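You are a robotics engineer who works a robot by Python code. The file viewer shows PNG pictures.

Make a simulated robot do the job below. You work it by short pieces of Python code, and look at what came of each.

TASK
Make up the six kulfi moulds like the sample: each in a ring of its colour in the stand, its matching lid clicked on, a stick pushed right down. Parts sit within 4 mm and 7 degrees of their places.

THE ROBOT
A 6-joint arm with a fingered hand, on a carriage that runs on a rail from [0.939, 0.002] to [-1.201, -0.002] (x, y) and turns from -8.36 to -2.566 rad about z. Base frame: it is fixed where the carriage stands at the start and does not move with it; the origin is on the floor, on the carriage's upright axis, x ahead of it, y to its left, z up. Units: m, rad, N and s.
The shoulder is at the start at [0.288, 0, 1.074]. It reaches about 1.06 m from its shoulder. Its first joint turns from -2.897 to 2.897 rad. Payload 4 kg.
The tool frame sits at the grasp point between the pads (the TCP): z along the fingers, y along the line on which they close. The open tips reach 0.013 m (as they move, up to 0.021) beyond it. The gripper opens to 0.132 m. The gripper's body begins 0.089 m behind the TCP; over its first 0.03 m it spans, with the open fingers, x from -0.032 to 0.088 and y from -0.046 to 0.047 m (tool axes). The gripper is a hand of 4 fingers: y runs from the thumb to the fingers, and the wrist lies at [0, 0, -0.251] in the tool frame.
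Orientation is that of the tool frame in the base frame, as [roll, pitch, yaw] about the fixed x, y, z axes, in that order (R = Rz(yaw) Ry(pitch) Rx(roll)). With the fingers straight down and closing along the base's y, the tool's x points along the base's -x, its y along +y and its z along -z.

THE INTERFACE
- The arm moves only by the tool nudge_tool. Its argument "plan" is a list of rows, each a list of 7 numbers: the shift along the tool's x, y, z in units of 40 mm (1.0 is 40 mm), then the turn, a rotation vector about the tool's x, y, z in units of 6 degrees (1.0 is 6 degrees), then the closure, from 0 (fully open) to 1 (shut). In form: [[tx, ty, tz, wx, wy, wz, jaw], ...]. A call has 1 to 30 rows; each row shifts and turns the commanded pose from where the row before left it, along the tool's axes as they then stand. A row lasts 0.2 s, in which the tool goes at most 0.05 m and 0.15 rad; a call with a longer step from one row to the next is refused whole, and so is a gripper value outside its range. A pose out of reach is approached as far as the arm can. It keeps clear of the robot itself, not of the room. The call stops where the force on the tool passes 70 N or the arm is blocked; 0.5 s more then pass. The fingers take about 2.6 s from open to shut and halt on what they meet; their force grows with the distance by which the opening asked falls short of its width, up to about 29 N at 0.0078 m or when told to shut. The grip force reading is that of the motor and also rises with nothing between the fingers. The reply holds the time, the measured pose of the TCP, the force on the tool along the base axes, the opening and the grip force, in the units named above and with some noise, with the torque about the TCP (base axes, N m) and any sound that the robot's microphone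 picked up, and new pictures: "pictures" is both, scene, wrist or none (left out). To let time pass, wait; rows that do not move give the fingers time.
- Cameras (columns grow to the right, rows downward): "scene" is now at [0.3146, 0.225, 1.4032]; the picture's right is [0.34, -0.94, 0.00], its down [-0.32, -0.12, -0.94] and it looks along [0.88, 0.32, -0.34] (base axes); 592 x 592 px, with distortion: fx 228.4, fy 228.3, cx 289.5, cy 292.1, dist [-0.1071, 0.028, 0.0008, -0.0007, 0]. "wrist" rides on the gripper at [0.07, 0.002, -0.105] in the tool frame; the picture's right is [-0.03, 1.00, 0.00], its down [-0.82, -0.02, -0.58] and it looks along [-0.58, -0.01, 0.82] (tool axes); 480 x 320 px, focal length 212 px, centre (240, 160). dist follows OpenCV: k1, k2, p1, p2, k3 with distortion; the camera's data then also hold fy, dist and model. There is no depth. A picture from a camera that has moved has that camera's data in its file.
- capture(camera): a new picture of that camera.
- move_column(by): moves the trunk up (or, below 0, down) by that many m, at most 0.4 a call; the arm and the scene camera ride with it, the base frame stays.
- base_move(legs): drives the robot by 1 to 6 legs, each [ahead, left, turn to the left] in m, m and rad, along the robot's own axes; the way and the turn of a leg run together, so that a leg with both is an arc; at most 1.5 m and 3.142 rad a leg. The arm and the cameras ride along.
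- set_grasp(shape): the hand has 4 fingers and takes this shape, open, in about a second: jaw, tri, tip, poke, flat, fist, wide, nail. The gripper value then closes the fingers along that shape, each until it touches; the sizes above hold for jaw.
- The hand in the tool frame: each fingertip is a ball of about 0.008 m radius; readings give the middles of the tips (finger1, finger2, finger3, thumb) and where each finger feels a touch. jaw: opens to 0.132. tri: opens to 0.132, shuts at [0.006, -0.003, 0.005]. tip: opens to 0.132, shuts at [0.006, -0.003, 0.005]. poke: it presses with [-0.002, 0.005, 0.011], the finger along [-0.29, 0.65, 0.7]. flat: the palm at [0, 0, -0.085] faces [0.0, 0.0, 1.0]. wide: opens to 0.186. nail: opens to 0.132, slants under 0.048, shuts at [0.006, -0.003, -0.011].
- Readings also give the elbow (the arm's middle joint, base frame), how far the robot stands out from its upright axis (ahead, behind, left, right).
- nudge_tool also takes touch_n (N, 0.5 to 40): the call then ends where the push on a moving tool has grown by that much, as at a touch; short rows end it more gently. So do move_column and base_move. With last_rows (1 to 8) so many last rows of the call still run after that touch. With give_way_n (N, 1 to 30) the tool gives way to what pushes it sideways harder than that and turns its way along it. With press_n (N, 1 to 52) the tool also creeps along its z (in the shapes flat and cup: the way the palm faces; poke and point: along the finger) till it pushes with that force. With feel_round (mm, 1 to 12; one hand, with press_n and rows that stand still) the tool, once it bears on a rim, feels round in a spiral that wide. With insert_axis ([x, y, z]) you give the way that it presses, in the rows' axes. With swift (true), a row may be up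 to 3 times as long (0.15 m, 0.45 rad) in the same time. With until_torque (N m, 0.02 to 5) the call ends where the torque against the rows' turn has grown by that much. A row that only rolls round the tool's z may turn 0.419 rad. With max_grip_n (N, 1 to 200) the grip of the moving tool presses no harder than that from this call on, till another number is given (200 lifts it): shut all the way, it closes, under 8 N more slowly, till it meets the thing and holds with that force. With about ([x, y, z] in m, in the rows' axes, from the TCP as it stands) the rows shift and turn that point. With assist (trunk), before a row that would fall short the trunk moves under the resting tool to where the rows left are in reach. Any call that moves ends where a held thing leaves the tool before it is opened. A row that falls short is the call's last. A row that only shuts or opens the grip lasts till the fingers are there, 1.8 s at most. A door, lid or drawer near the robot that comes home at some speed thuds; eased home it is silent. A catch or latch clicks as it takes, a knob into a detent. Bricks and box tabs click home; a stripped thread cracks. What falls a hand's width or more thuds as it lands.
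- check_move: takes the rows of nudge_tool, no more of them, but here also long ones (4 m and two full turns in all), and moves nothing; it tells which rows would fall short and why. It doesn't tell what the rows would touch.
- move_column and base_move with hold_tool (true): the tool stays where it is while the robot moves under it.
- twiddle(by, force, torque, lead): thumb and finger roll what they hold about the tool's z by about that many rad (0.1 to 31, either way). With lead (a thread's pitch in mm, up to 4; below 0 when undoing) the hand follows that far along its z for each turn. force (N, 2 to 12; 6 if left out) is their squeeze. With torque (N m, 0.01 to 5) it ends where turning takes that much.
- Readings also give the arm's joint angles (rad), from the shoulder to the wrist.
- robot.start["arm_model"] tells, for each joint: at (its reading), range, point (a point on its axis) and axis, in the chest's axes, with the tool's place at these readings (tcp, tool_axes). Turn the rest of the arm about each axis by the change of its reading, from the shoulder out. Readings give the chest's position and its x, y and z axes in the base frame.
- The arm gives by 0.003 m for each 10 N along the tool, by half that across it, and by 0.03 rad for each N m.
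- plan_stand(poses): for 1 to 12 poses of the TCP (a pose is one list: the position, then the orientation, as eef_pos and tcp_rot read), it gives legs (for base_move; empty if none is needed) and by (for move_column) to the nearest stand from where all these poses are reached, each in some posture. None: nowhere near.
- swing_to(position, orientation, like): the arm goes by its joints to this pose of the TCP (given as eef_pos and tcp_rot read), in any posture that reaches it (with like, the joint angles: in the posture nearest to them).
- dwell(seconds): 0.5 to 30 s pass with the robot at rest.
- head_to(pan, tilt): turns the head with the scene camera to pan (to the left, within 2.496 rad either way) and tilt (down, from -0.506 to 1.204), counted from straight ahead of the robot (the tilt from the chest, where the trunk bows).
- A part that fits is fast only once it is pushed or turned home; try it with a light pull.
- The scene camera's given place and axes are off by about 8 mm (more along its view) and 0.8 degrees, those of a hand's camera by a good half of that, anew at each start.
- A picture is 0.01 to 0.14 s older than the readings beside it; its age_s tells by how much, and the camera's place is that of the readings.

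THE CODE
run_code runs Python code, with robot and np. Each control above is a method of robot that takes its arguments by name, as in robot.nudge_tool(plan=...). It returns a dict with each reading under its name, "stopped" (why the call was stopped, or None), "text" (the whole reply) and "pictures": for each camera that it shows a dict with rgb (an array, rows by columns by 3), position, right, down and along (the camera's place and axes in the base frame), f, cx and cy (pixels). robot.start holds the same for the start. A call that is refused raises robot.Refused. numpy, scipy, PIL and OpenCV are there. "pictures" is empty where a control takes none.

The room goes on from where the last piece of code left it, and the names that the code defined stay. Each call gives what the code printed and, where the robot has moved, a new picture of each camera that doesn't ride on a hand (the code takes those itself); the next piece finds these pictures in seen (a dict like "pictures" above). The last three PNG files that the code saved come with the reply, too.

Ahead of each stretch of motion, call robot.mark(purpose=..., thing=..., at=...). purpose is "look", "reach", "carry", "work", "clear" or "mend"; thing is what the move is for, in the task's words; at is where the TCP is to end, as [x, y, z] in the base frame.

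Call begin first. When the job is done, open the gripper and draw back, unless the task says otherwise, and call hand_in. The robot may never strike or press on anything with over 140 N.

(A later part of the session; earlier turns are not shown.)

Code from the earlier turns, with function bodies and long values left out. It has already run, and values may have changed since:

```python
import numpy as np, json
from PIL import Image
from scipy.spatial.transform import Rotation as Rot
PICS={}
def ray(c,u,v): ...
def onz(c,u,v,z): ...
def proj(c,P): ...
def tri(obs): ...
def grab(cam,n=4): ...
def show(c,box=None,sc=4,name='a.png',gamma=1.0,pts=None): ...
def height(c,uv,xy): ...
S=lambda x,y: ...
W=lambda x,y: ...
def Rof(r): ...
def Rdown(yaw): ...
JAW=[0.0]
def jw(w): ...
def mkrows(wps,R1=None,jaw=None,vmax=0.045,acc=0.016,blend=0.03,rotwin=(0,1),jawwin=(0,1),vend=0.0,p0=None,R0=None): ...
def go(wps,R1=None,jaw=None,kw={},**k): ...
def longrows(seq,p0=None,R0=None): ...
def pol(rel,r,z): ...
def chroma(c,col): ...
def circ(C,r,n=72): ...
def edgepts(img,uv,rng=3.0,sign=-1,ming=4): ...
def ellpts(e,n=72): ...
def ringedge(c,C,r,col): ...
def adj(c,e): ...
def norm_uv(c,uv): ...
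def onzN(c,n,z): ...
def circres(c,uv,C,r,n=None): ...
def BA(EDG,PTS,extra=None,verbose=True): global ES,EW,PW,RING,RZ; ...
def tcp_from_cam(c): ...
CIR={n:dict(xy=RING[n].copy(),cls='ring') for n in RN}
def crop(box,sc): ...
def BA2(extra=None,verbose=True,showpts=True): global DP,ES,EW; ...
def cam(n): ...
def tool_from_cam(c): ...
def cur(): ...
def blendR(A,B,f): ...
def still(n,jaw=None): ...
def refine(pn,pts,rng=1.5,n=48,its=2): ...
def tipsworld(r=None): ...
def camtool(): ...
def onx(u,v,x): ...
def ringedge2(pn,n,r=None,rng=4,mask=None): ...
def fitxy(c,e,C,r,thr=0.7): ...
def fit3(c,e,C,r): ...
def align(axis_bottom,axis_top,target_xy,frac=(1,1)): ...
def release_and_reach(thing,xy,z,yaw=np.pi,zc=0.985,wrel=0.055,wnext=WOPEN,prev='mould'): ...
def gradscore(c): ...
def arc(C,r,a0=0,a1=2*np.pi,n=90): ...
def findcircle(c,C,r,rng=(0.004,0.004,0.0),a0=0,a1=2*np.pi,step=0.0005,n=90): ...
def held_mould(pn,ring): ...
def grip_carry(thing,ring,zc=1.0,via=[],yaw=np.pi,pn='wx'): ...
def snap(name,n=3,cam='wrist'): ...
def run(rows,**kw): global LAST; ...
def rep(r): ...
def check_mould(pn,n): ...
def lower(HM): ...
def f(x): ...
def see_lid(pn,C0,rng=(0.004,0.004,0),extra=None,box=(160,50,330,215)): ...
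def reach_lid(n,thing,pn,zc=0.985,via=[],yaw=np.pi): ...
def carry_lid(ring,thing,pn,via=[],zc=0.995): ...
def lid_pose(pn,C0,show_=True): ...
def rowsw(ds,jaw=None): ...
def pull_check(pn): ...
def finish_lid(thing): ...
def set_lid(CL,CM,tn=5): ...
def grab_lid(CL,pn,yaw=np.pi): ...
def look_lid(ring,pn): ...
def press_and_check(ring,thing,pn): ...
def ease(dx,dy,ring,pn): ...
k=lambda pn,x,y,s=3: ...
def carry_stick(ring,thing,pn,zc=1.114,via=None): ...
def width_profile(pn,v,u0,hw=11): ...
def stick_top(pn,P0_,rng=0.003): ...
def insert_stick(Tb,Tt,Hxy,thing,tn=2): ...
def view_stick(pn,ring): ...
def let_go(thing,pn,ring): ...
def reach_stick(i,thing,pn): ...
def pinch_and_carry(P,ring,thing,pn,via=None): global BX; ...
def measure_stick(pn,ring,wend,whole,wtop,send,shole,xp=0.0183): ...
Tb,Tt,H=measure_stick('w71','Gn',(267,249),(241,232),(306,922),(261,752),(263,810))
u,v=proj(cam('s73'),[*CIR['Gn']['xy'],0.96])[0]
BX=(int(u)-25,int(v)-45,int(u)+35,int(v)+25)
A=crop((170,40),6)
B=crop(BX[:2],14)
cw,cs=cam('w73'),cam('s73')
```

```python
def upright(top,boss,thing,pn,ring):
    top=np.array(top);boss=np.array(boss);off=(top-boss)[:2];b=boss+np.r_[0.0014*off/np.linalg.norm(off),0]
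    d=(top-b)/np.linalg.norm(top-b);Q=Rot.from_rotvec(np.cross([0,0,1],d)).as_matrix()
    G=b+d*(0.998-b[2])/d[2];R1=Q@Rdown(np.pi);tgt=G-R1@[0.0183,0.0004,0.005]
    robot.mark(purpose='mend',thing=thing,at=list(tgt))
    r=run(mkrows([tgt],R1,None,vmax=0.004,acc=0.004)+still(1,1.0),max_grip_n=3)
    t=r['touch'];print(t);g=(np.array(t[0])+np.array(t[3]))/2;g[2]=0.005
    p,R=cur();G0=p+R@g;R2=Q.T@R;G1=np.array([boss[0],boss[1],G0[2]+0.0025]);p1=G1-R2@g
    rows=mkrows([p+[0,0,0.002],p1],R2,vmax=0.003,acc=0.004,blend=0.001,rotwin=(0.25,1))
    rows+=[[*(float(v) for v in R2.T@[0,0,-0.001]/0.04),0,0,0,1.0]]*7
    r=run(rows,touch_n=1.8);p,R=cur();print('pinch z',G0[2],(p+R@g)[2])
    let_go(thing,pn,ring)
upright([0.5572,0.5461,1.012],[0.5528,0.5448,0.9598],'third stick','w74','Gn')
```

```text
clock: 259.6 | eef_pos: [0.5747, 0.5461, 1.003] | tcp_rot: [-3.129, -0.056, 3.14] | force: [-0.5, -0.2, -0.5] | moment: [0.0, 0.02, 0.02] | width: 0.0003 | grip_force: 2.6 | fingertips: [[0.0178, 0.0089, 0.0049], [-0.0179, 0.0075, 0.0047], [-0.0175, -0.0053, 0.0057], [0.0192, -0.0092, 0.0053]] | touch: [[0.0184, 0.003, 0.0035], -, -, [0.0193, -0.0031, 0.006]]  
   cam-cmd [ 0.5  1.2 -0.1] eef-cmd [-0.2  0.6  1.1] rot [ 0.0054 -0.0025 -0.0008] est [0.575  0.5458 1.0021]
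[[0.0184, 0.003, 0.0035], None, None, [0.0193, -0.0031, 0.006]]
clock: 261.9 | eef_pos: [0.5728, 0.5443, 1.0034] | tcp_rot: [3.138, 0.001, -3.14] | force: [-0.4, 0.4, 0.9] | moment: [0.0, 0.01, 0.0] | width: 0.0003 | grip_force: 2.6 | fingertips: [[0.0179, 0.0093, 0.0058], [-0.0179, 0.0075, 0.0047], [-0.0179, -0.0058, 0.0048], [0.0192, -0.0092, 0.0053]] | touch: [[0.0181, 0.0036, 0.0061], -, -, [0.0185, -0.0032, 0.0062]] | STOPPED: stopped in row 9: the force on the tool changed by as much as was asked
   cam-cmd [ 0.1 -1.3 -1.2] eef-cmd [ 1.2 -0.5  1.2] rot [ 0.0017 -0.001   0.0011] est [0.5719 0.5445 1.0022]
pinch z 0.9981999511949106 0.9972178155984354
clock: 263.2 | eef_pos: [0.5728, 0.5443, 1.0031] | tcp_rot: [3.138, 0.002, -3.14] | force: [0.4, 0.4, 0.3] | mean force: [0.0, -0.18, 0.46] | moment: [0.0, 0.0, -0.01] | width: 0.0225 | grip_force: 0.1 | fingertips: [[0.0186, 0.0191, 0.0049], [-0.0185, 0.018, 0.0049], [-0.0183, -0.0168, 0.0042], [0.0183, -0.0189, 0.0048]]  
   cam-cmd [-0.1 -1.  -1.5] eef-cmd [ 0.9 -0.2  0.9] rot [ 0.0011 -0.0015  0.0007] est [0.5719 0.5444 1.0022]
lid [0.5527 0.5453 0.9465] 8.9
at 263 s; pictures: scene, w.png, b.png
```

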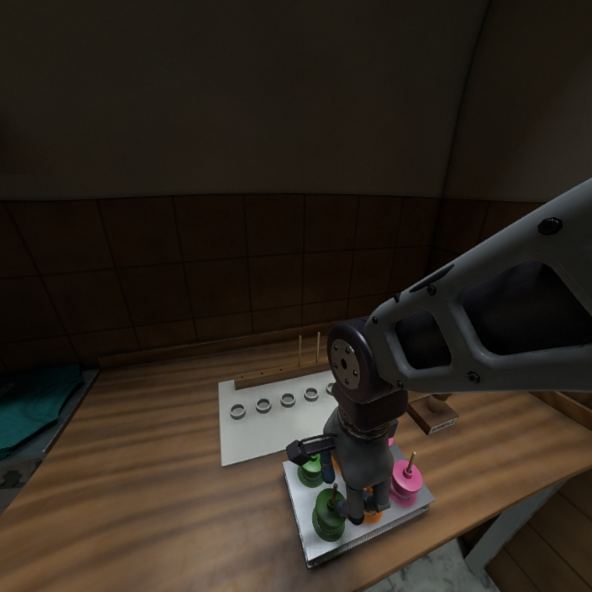

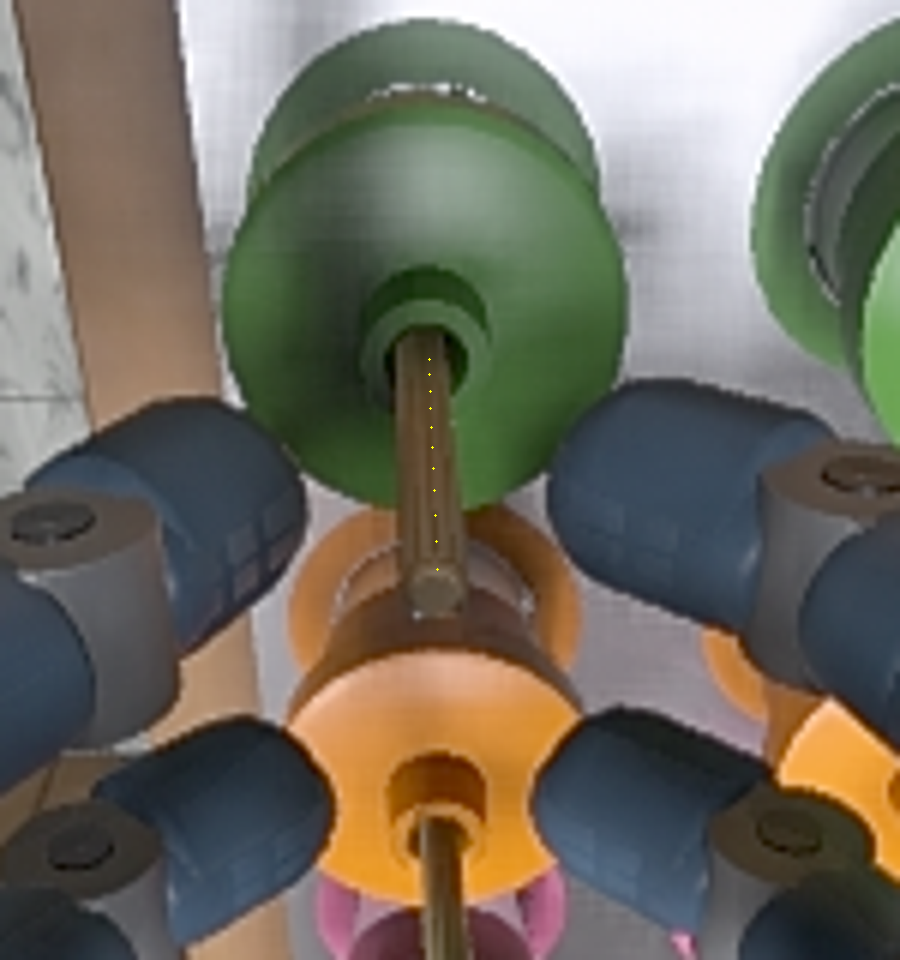

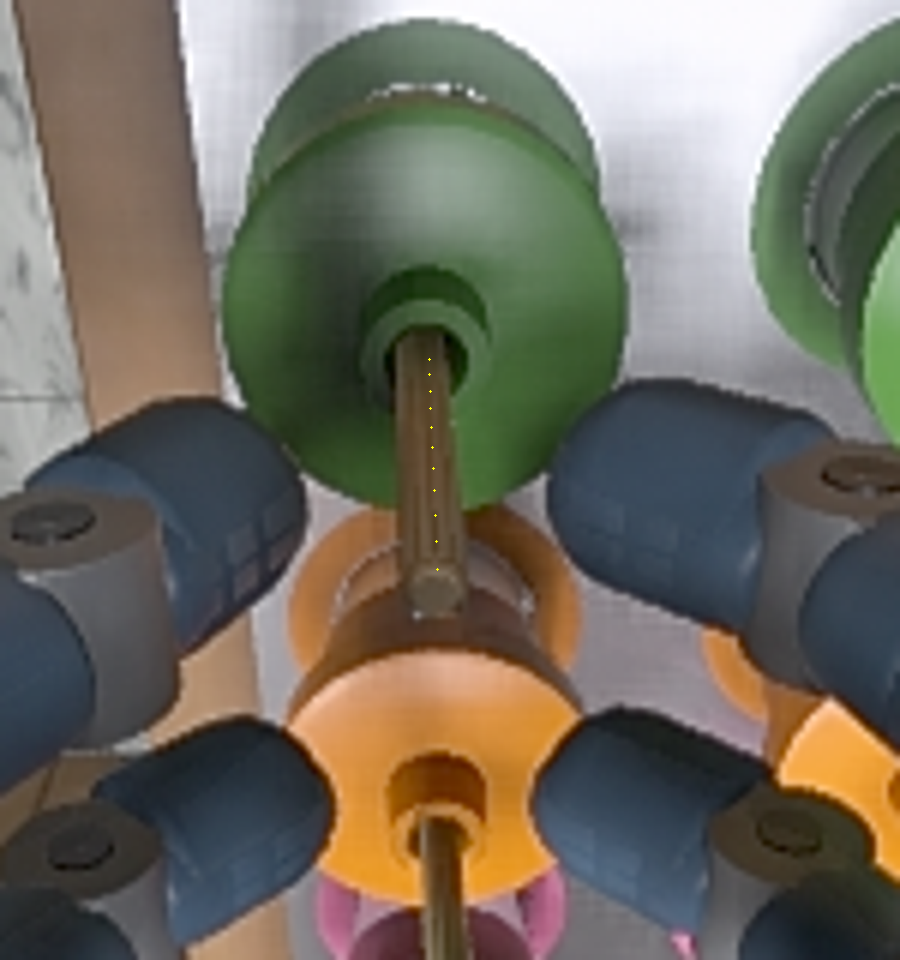

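```python
P=reach_stick(3,'fourth stick','w75')
p,R=cur();d=R.T@(P-p);assert abs(d[0]-0.0184)<0.002 and abs(d[1])<0.002
Image.open('w.png').save('b.png')
pinch_and_carry(P,'Pf','fourth stick','w76')
```

```text
clock: 266.4 | eef_pos: [0.6481, 0.9334, 0.9977] | tcp_rot: [-3.139, 0.003, 3.141] | force: [-0.3, 0.8, 0.0] | moment: [0.0, -0.03, -0.01] | width: 0.0226 | grip_force: 0.1 | fingertips: [[0.0186, 0.0191, 0.0049], [-0.0178, 0.0188, 0.005], [-0.0177, -0.0189, 0.0047], [0.0183, -0.0189, 0.0048]]  
   cam-cmd [ 1.8 -1.  -0.6] eef-cmd [0.8 0.3 0.7] rot [-0.0032 -0.0029 -0.001 ] est [0.6478 0.933  0.997 ]
top [0.6287 0.9328 1.0075] in tool [ 0.019  -0.0002 -0.0105]
clock: 268.2 | eef_pos: [0.6466, 0.9312, 0.9967] | tcp_rot: [-3.139, 0.003, 3.141] | force: [0.0, -0.2, 0.8] | moment: [0.0, 0.01, 0.03] | width: 0.0019 | grip_force: 2.6 | fingertips: [[0.0178, 0.0079, 0.0052], [-0.0175, 0.0052, 0.0052], [-0.0173, -0.0059, 0.0052], [0.018, -0.0087, 0.0057]] | touch: [[0.0174, 0.0021, 0.0055], -, -, [0.0165, -0.0027, 0.005]]  
   cam-cmd [-0.4 -0.3 -0.4] eef-cmd [-0.5 -1.8 -0.3] rot [-0.0014 -0.0009  0.0001] est [0.647  0.9326 0.9969]
clock: 271.3 | eef_pos: [0.7219, 0.6239, 1.1131] | tcp_rot: [-3.141, 0.003, 3.141] | force: [-0.2, -0.3, 0.8] | moment: [0.01, 0.01, -0.03] | width: 0.0011 | grip_force: 2.7 | fingertips: [[0.0178, 0.0079, 0.0052], [-0.0182, 0.0071, 0.0055], [-0.0173, -0.0059, 0.0052], [0.018, -0.0087, 0.0057]] | touch: [[0.0177, 0.0021, 0.005], -, -, [0.0171, -0.0031, 0.0046]]  
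   cam-cmd [-0.1 -0.6 -0.4] eef-cmd [ 0.6 -0.1 -0.9] rot [-0.0016 -0.0016 -0.0009] est [0.7214 0.6239 1.1138]
box (356, 350, 426, 450)
at 271 s; pictures: scene, b.png, w.png, a.png
```

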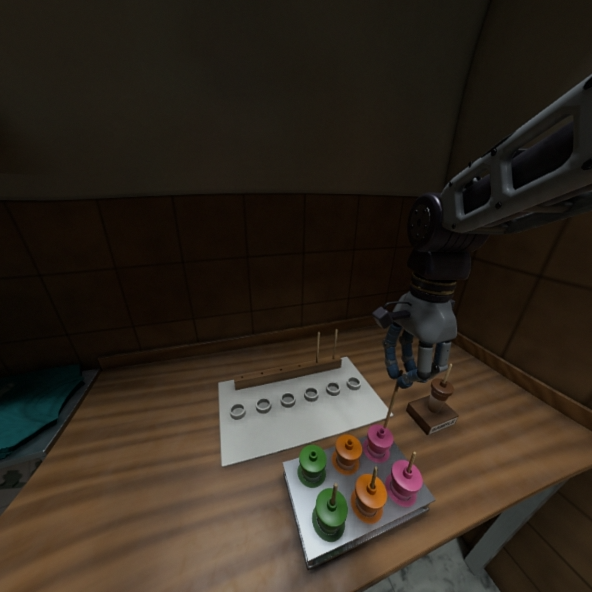

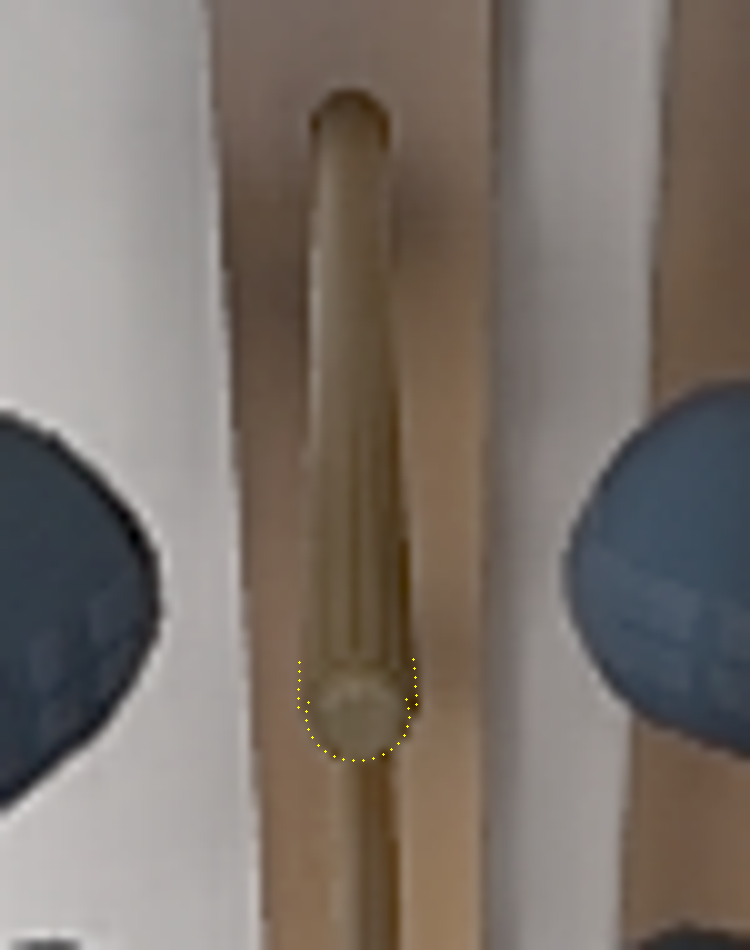

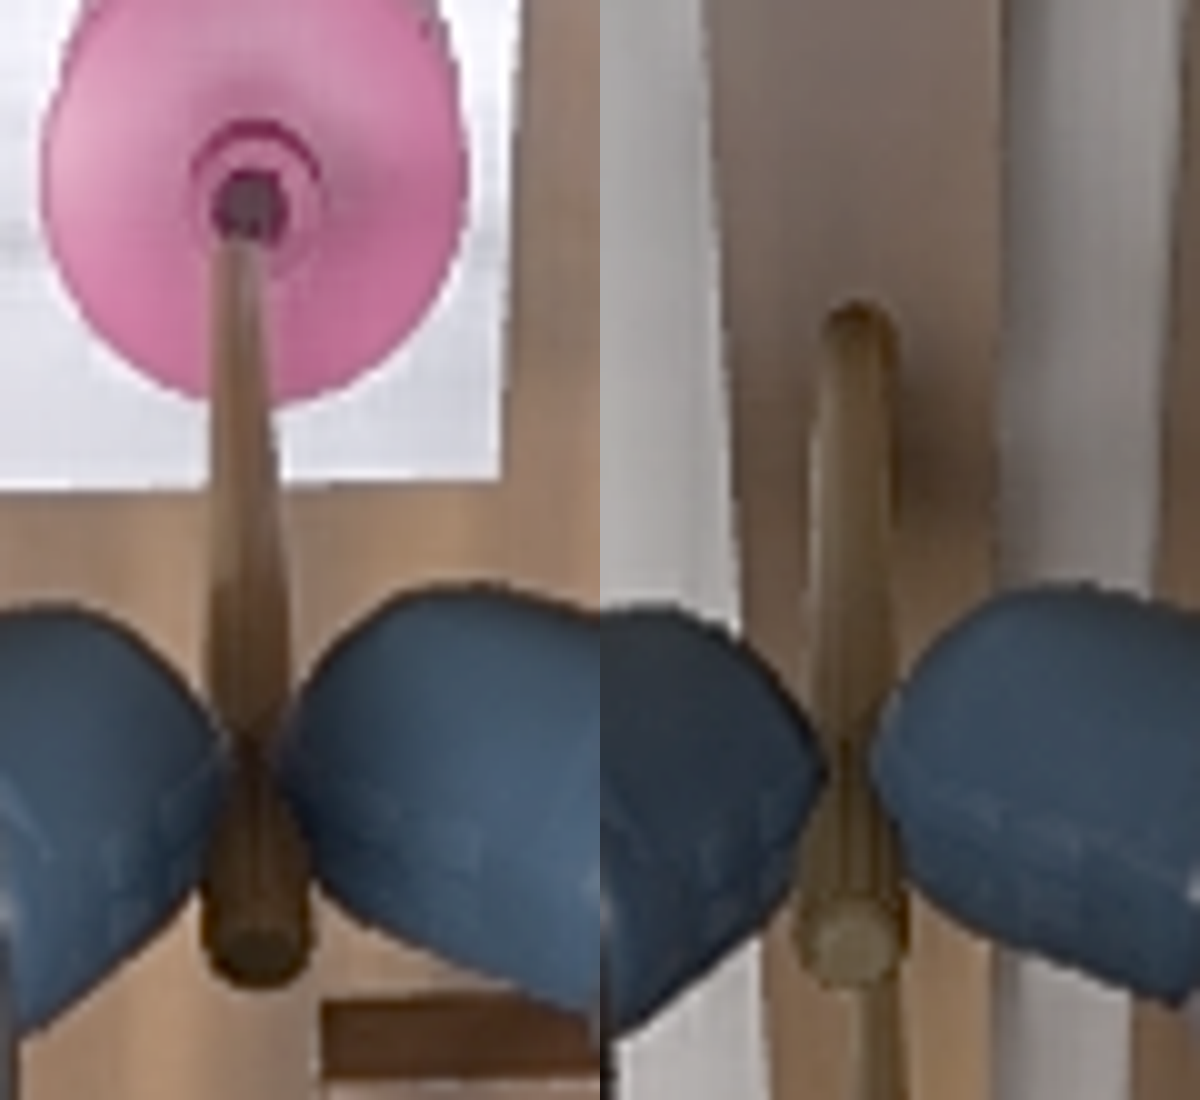

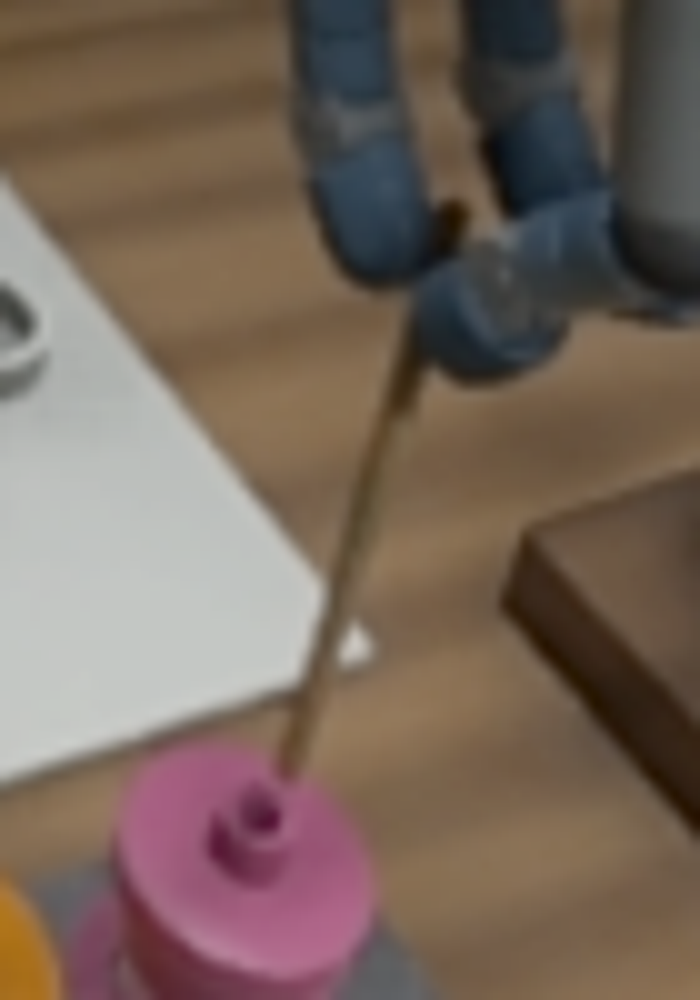

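View /tmp/w.png

```text
The path /tmp/w.png does not exist. Please provide a valid path.
```

```python
import os
print(os.getcwd())
Image.open('w.png').save('w.png');Image.open('a.png').save('a.png')
Tb,Tt,H=measure_stick('w76','Pf',(239,260),(251,208),(258,943),(287,772),(258,814),0.0173)
print(Tb,Tt,H,cur())
```

```text
/workdir/runs/start0
hole tri [0.7011 0.6238 0.9618] [array([-0.3,  0.5]), array([-0.3, -0.1])]
hole [0.701  0.6241 0.9598] lid [0.7007 0.6248 0.9465] 9.7
end tri [0.7035 0.6223 0.9761] [array([-0.3,  0.5]), array([-0.3, -0.1])] in tool [ 0.0179 -0.0015  0.1377]
top [0.7041 0.6237 1.1239] [ 0.0173 -0.0002 -0.0102] end by length [0.7033 0.6227 0.9749] lean [0.3202 0.3714]
[0.7033 0.6227 0.9749] [0.7041 0.6237 1.1239] [0.7009 0.6243] (array([0.7214, 0.6239, 1.1138]), array([[-1.    ,  0.0003,  0.0006],
       [ 0.0003,  1.    , -0.0006],
       [-0.0006, -0.0005, -1.    ]]))
at 271 s; pictures: w.png, a.png
```

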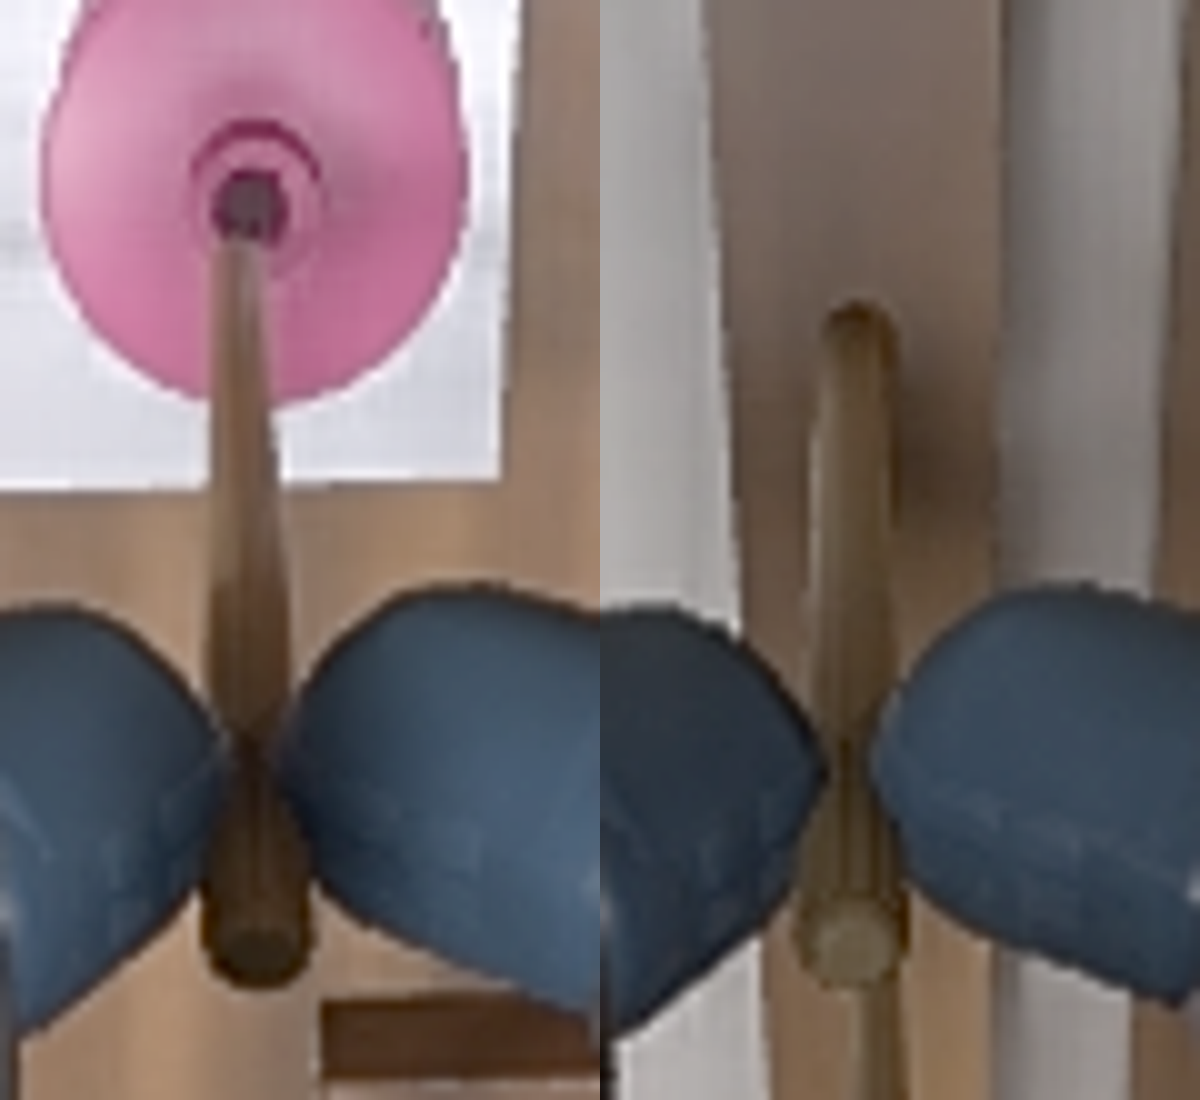

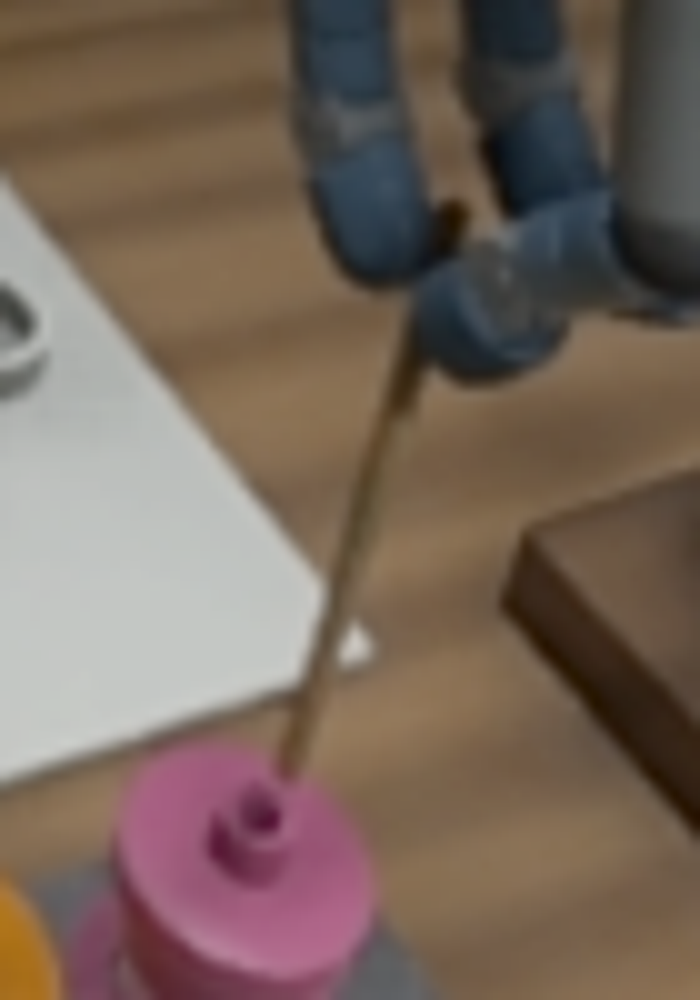

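```python
def insert_stick(Tb,Tt,Hxy,thing,tn=1.9):
    p,R=cur();d=(Tt-Tb)/np.linalg.norm(Tt-Tb)
    Q=Rot.from_rotvec(np.cross(d,[0,0,1])).as_matrix();b=p+Q@(Tb-p)
    xy=p[:2]+np.array(Hxy)-b[:2]
    robot.mark(purpose='work',thing=thing,at=[*xy,p[2]-(Tt[2]-1.0125)])
    rows=mkrows([[*xy,p[2]-0.006]],Q@R,vmax=0.005,acc=0.005)
    dn=lambda s:[*(float(v) for v in (Q@R).T@[0,0,-s]/0.04),0,0,0,JAW[0]]
    steps=[0.004,0.003,0.003,0.003]
    left=Tt[2]-0.006-sum(steps)-1.021
    steps+=[left/3]*3+[0.003,0.002]+[0.001]*9
    rows+=[dn(s) for s in steps]
    r=run(rows,touch_n=tn);z=Tt[2]-p[2]+cur()[0][2];print('end z',b[2]-p[2]+cur()[0][2],'top z',z);return z
z=insert_stick(Tb,Tt,H,'fourth stick into the far pink mould')
view_stick('w77','Pf');snap('s77',3,'scene');show(PICS['s77'],BX,10,'a.png',0.7)
```

```text
clock: 277.8 | eef_pos: [0.7186, 0.625, 1.0044] | tcp_rot: [3.136, 0.003, 3.14] | force: [0.9, 0.7, 0.6] | moment: [-0.01, 0.04, 0.01] | width: 0.0013 | grip_force: 3.7 | fingertips: [[0.0178, 0.0079, 0.0052], [-0.0182, 0.0071, 0.0055], [-0.0173, -0.0059, 0.0052], [0.018, -0.0087, 0.0057]] | touch: [[0.0169, 0.0026, 0.0048], -, -, [0.0163, -0.0031, 0.0047]] | STOPPED: stopped in row 16: the force on the tool changed by as much as was asked
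   cam-cmd [ 1.9  0.3 -0.3] eef-cmd [0.3 0.4 0.3] rot [-0.0008  0.0026 -0.001 ] est [0.7187 0.6247 1.0041]
end z 0.8651448300571516 top z 1.0142486588088564
lid [0.7024 0.6243 0.9465] 9.1
at 278 s; pictures: scene, w.png, a.png
```

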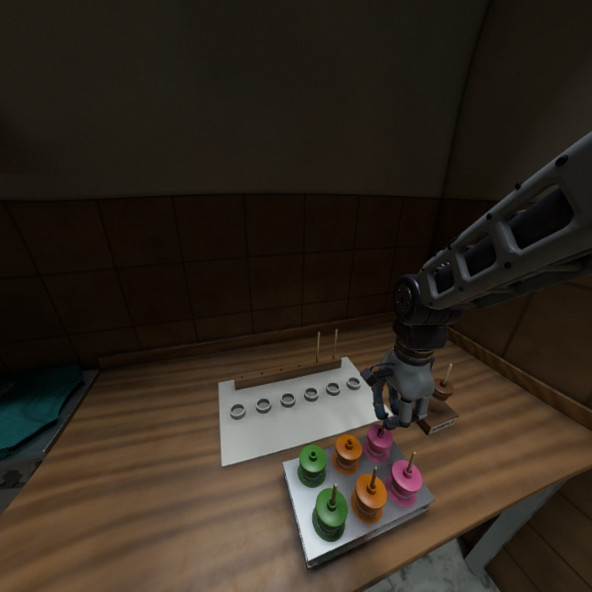

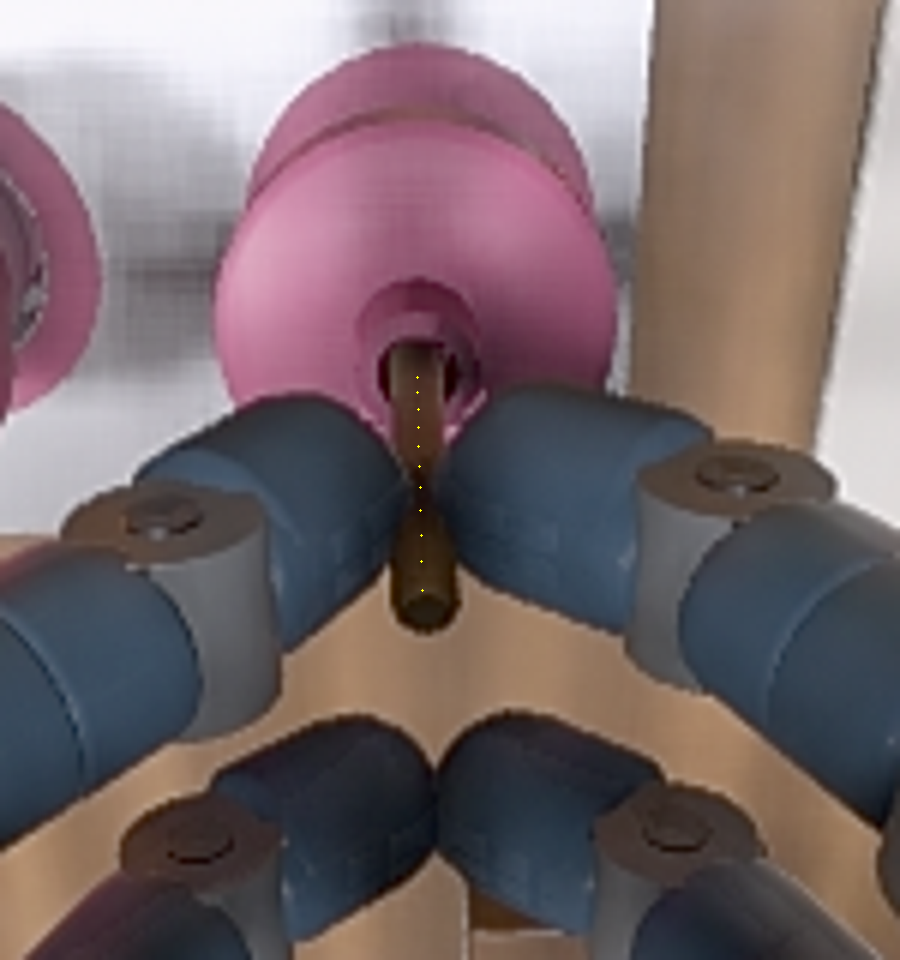

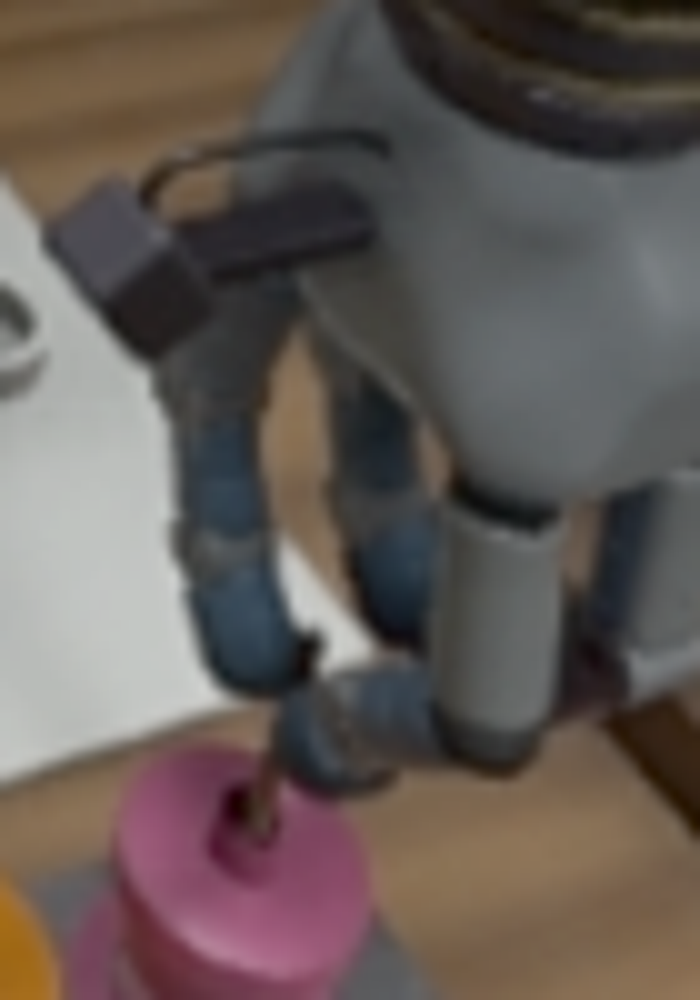

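```python
let_go('fourth stick','w78','Pf');snap('s78',4,'scene');show(PICS['s78'],BX,10,'a.png',0.7)
```

```text
clock: 279.2 | eef_pos: [0.7186, 0.625, 1.0041] | tcp_rot: [3.136, 0.003, 3.14] | force: [-0.1, -0.5, 0.3] | mean force: [-0.05, 0.17, 0.23] | moment: [-0.01, -0.01, -0.01] | width: 0.0212 | grip_force: 0.1 | fingertips: [[0.0182, 0.0185, 0.006], [-0.0179, 0.0189, 0.0053], [-0.0178, -0.0188, 0.0052], [0.0172, -0.0192, 0.0052]]  
   cam-cmd [ 1.4  0.2 -0.7] eef-cmd [-0.1  0.3  0. ] rot [-0.0006  0.0014 -0.0006] est [0.7187 0.6247 1.0041]
lid [0.7024 0.6243 0.9465] 9.0
at 279 s; pictures: scene, w.png, b.png, a.png
```

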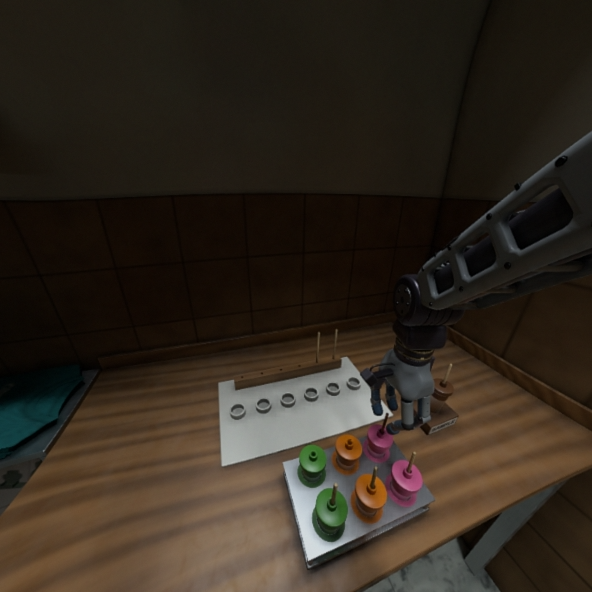

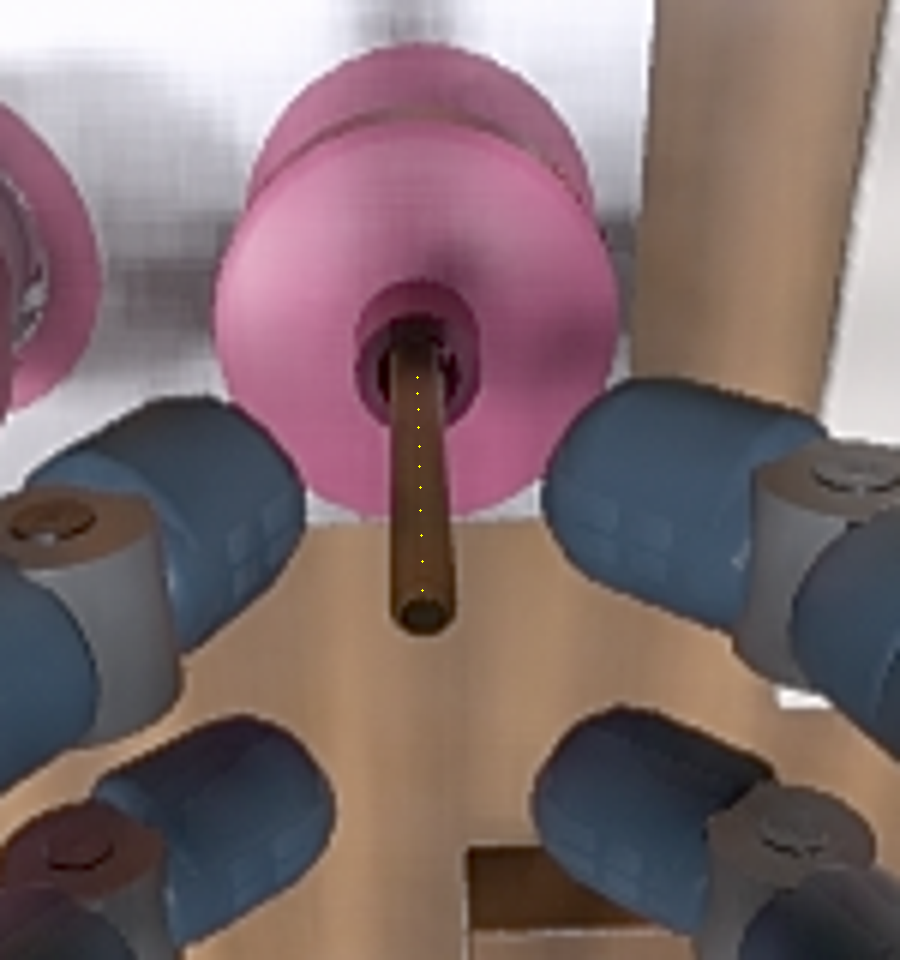

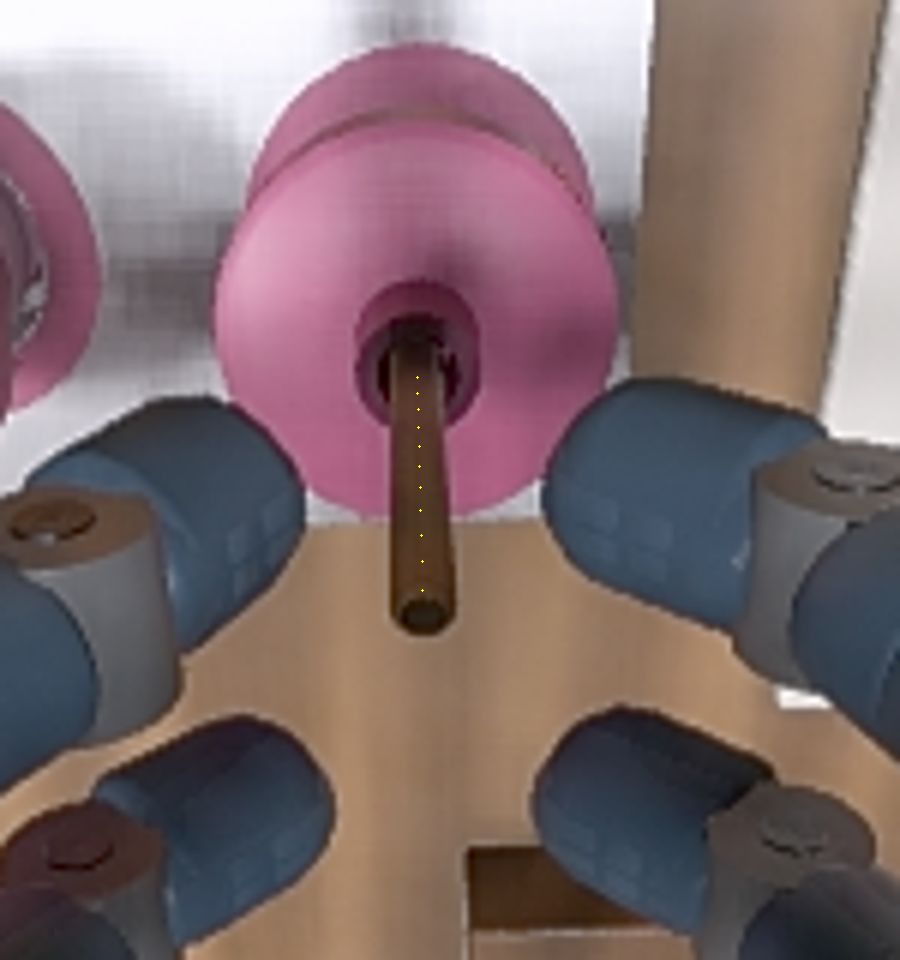

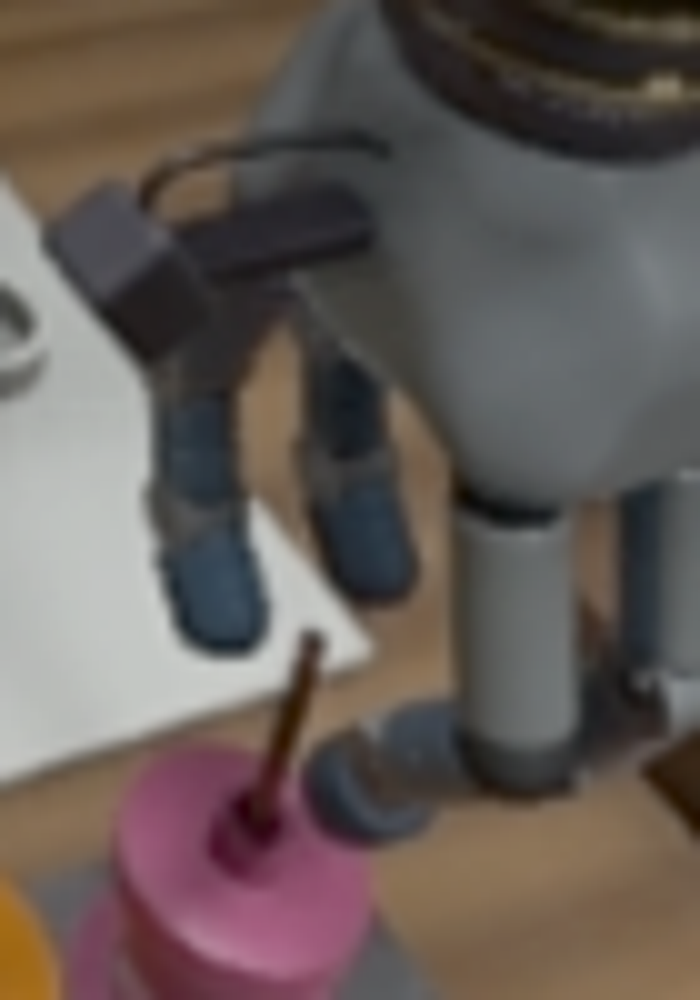

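```python
A=crop((170,40),6);B=crop(BX[:2],10);cw,cs=cam('w78'),cam('s78')
T,e=tri([(cw,*A(424,613)),(cs,*B(312,640))]);print('top',T,e)
Hh,e=tri([(cw,*A(418,372)),(cs,*B(258,814))]);print('boss',Hh,e,'diff',T-Hh)
# compare with the three earlier sticks in the same scene picture
bx=(300,390,470,560)
pts=[]
for n in ['Gn','On','Pn','Pf']:
    pts+=list(proj(cs,[[*(CIR[n]['xy']+[-0.0008,0]),z] for z in (0.9598,1.0125)]))
show(PICS['s78'],bx,7,'a.png',0.7,pts)
```

```text
top [0.7027 0.6244 1.0141] [array([ 0.1, -0.6]), array([ 0.2, -0.1])]
boss [0.7017 0.6242 0.9608] [array([-0.3,  0.8]), array([-0.3,  0. ])] diff [0.001  0.0003 0.0533]
at 279 s; pictures: a.png
```

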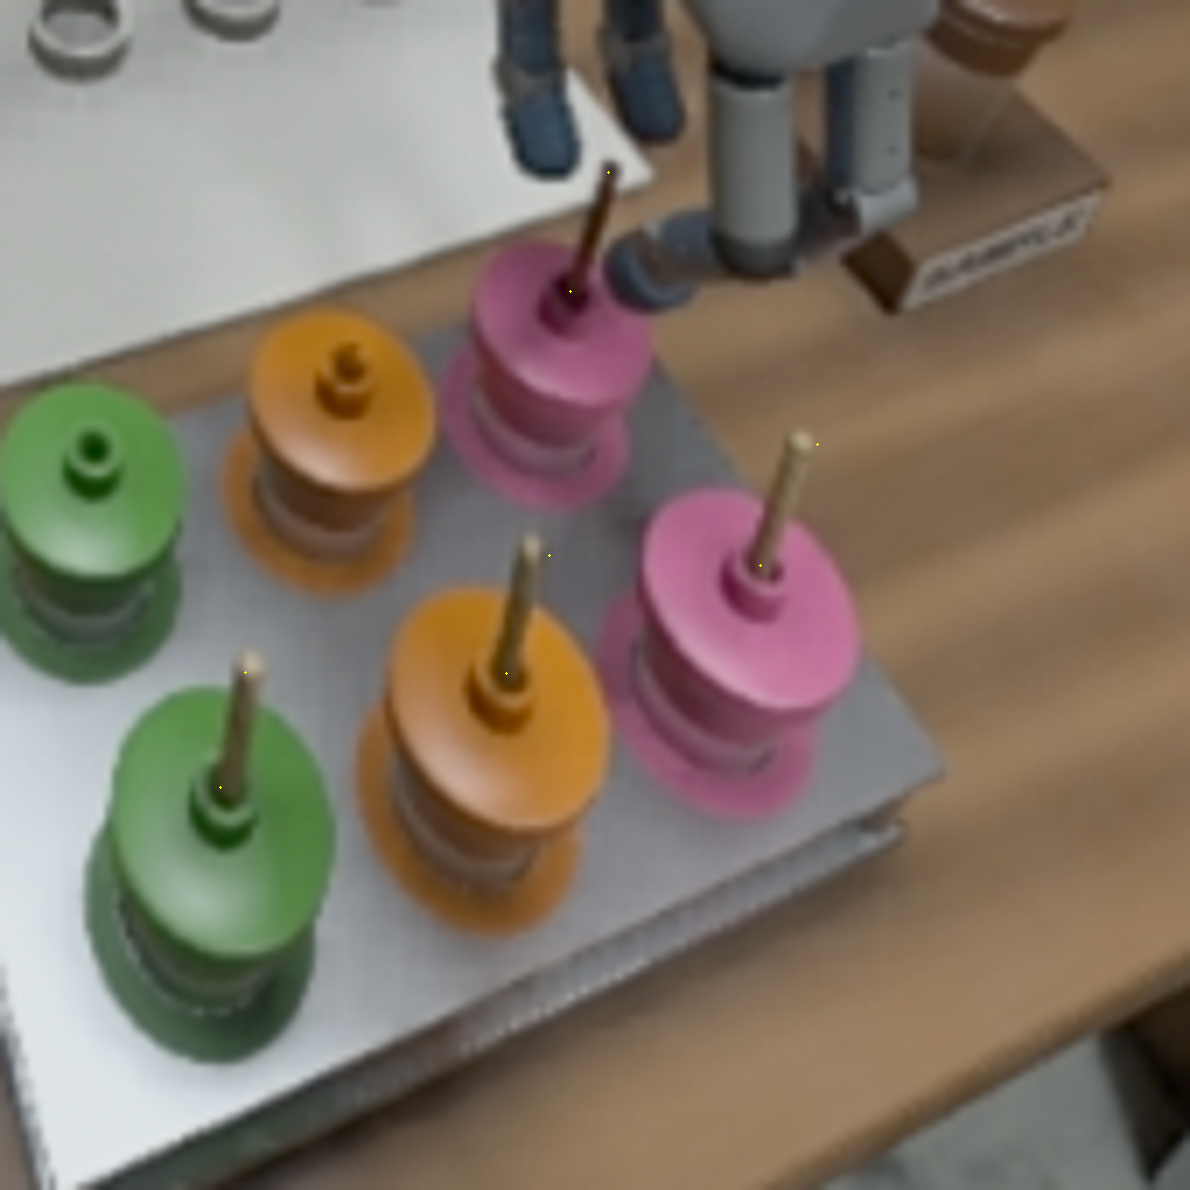

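```python
P=reach_stick(4,'fifth stick','w79')
```

```text
clock: 282.0 | eef_pos: [0.7065, 0.9325, 0.9975] | tcp_rot: [3.14, -0.006, 3.14] | force: [-0.1, 0.7, -0.6] | moment: [0.0, 0.01, 0.04] | width: 0.0213 | grip_force: 0.0 | fingertips: [[0.0182, 0.0185, 0.006], [-0.0179, 0.0189, 0.0053], [-0.0178, -0.0188, 0.0052], [0.0172, -0.0192, 0.0052]]  
   cam-cmd [ 0.3  0.5 -0.1] eef-cmd [-0.8 -0.6  0.5] rot [ 0.0022  0.0052 -0.0019] est [0.7072 0.9331 0.9971]
top [0.6886 0.9336 1.0075] in tool [ 0.0187  0.0006 -0.0104]
at 282 s; pictures: scene, w.png
```

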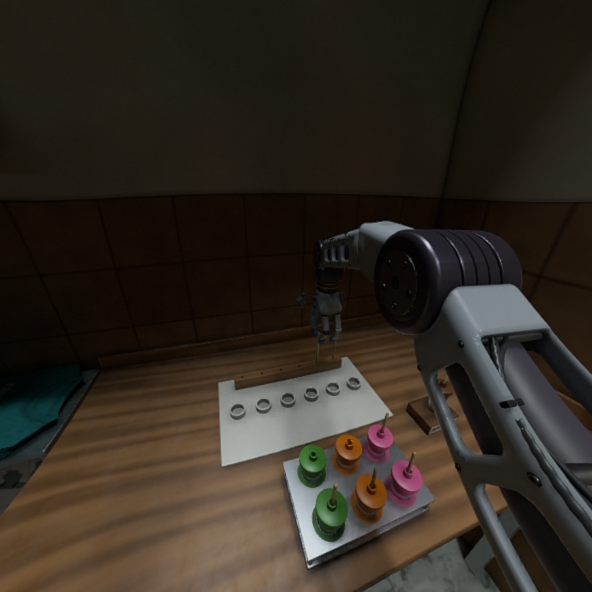

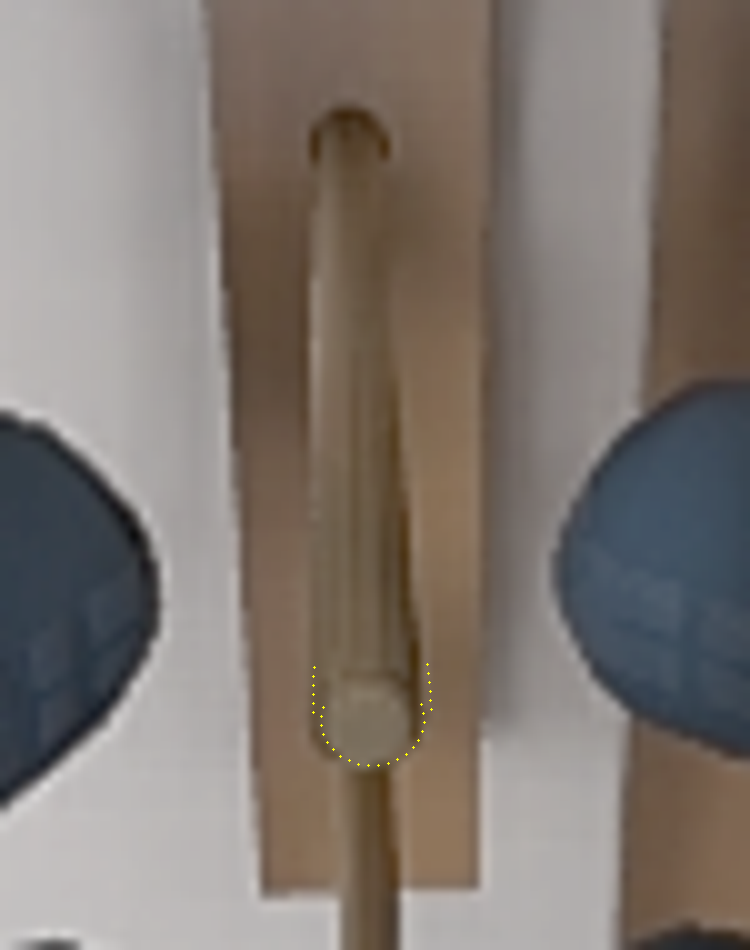

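```python
p,R=cur();P=p+R@np.array([0.0184,0.0006,-0.0104])
pinch_and_carry(P,'Of','fifth stick to the far orange mould','w80')
```

```text
clock: 283.3 | eef_pos: [0.7061, 0.9324, 0.9976] | tcp_rot: [3.139, -0.006, 3.14] | force: [0.2, 0.1, 0.6] | mean force: [0.14, 0.05, 0.13] | moment: [0.01, -0.01, 0.02] | width: 0.0001 | grip_force: 3.0 | fingertips: [[0.0191, 0.0095, 0.0058], [-0.0177, 0.0077, 0.0049], [-0.0178, -0.0057, 0.0046], [0.0181, -0.0094, 0.0063]] | touch: [[0.0171, 0.0023, 0.0056], -, -, [0.017, -0.0025, 0.0058]]  
   cam-cmd [0.1 0.4 0. ] eef-cmd [-1.1 -0.7  0.5] rot [ 0.0024  0.0034 -0.0012] est [0.7072 0.9331 0.9971]
clock: 286.4 | eef_pos: [0.6454, 0.6232, 1.1143] | tcp_rot: [-3.139, 0.004, 3.141] | force: [0.3, -0.9, 0.1] | moment: [0.01, 0.03, -0.01] | width: 0.0001 | grip_force: 3.0 | fingertips: [[0.0191, 0.0083, 0.0057], [-0.0177, 0.0077, 0.0049], [-0.0178, -0.0057, 0.0046], [0.0181, -0.0094, 0.0063]] | touch: [[0.0167, 0.0029, 0.0058], -, -, [0.0159, -0.0029, 0.0052]]  
   cam-cmd [ 0.3 -2.4 -0.2] eef-cmd [-0.5 -0.9  0.3] rot [-0.0016 -0.0042 -0.0009] est [0.6459 0.6235 1.114 ]
box (323, 362, 393, 462)
at 286 s; pictures: scene, w.png, a.png
```

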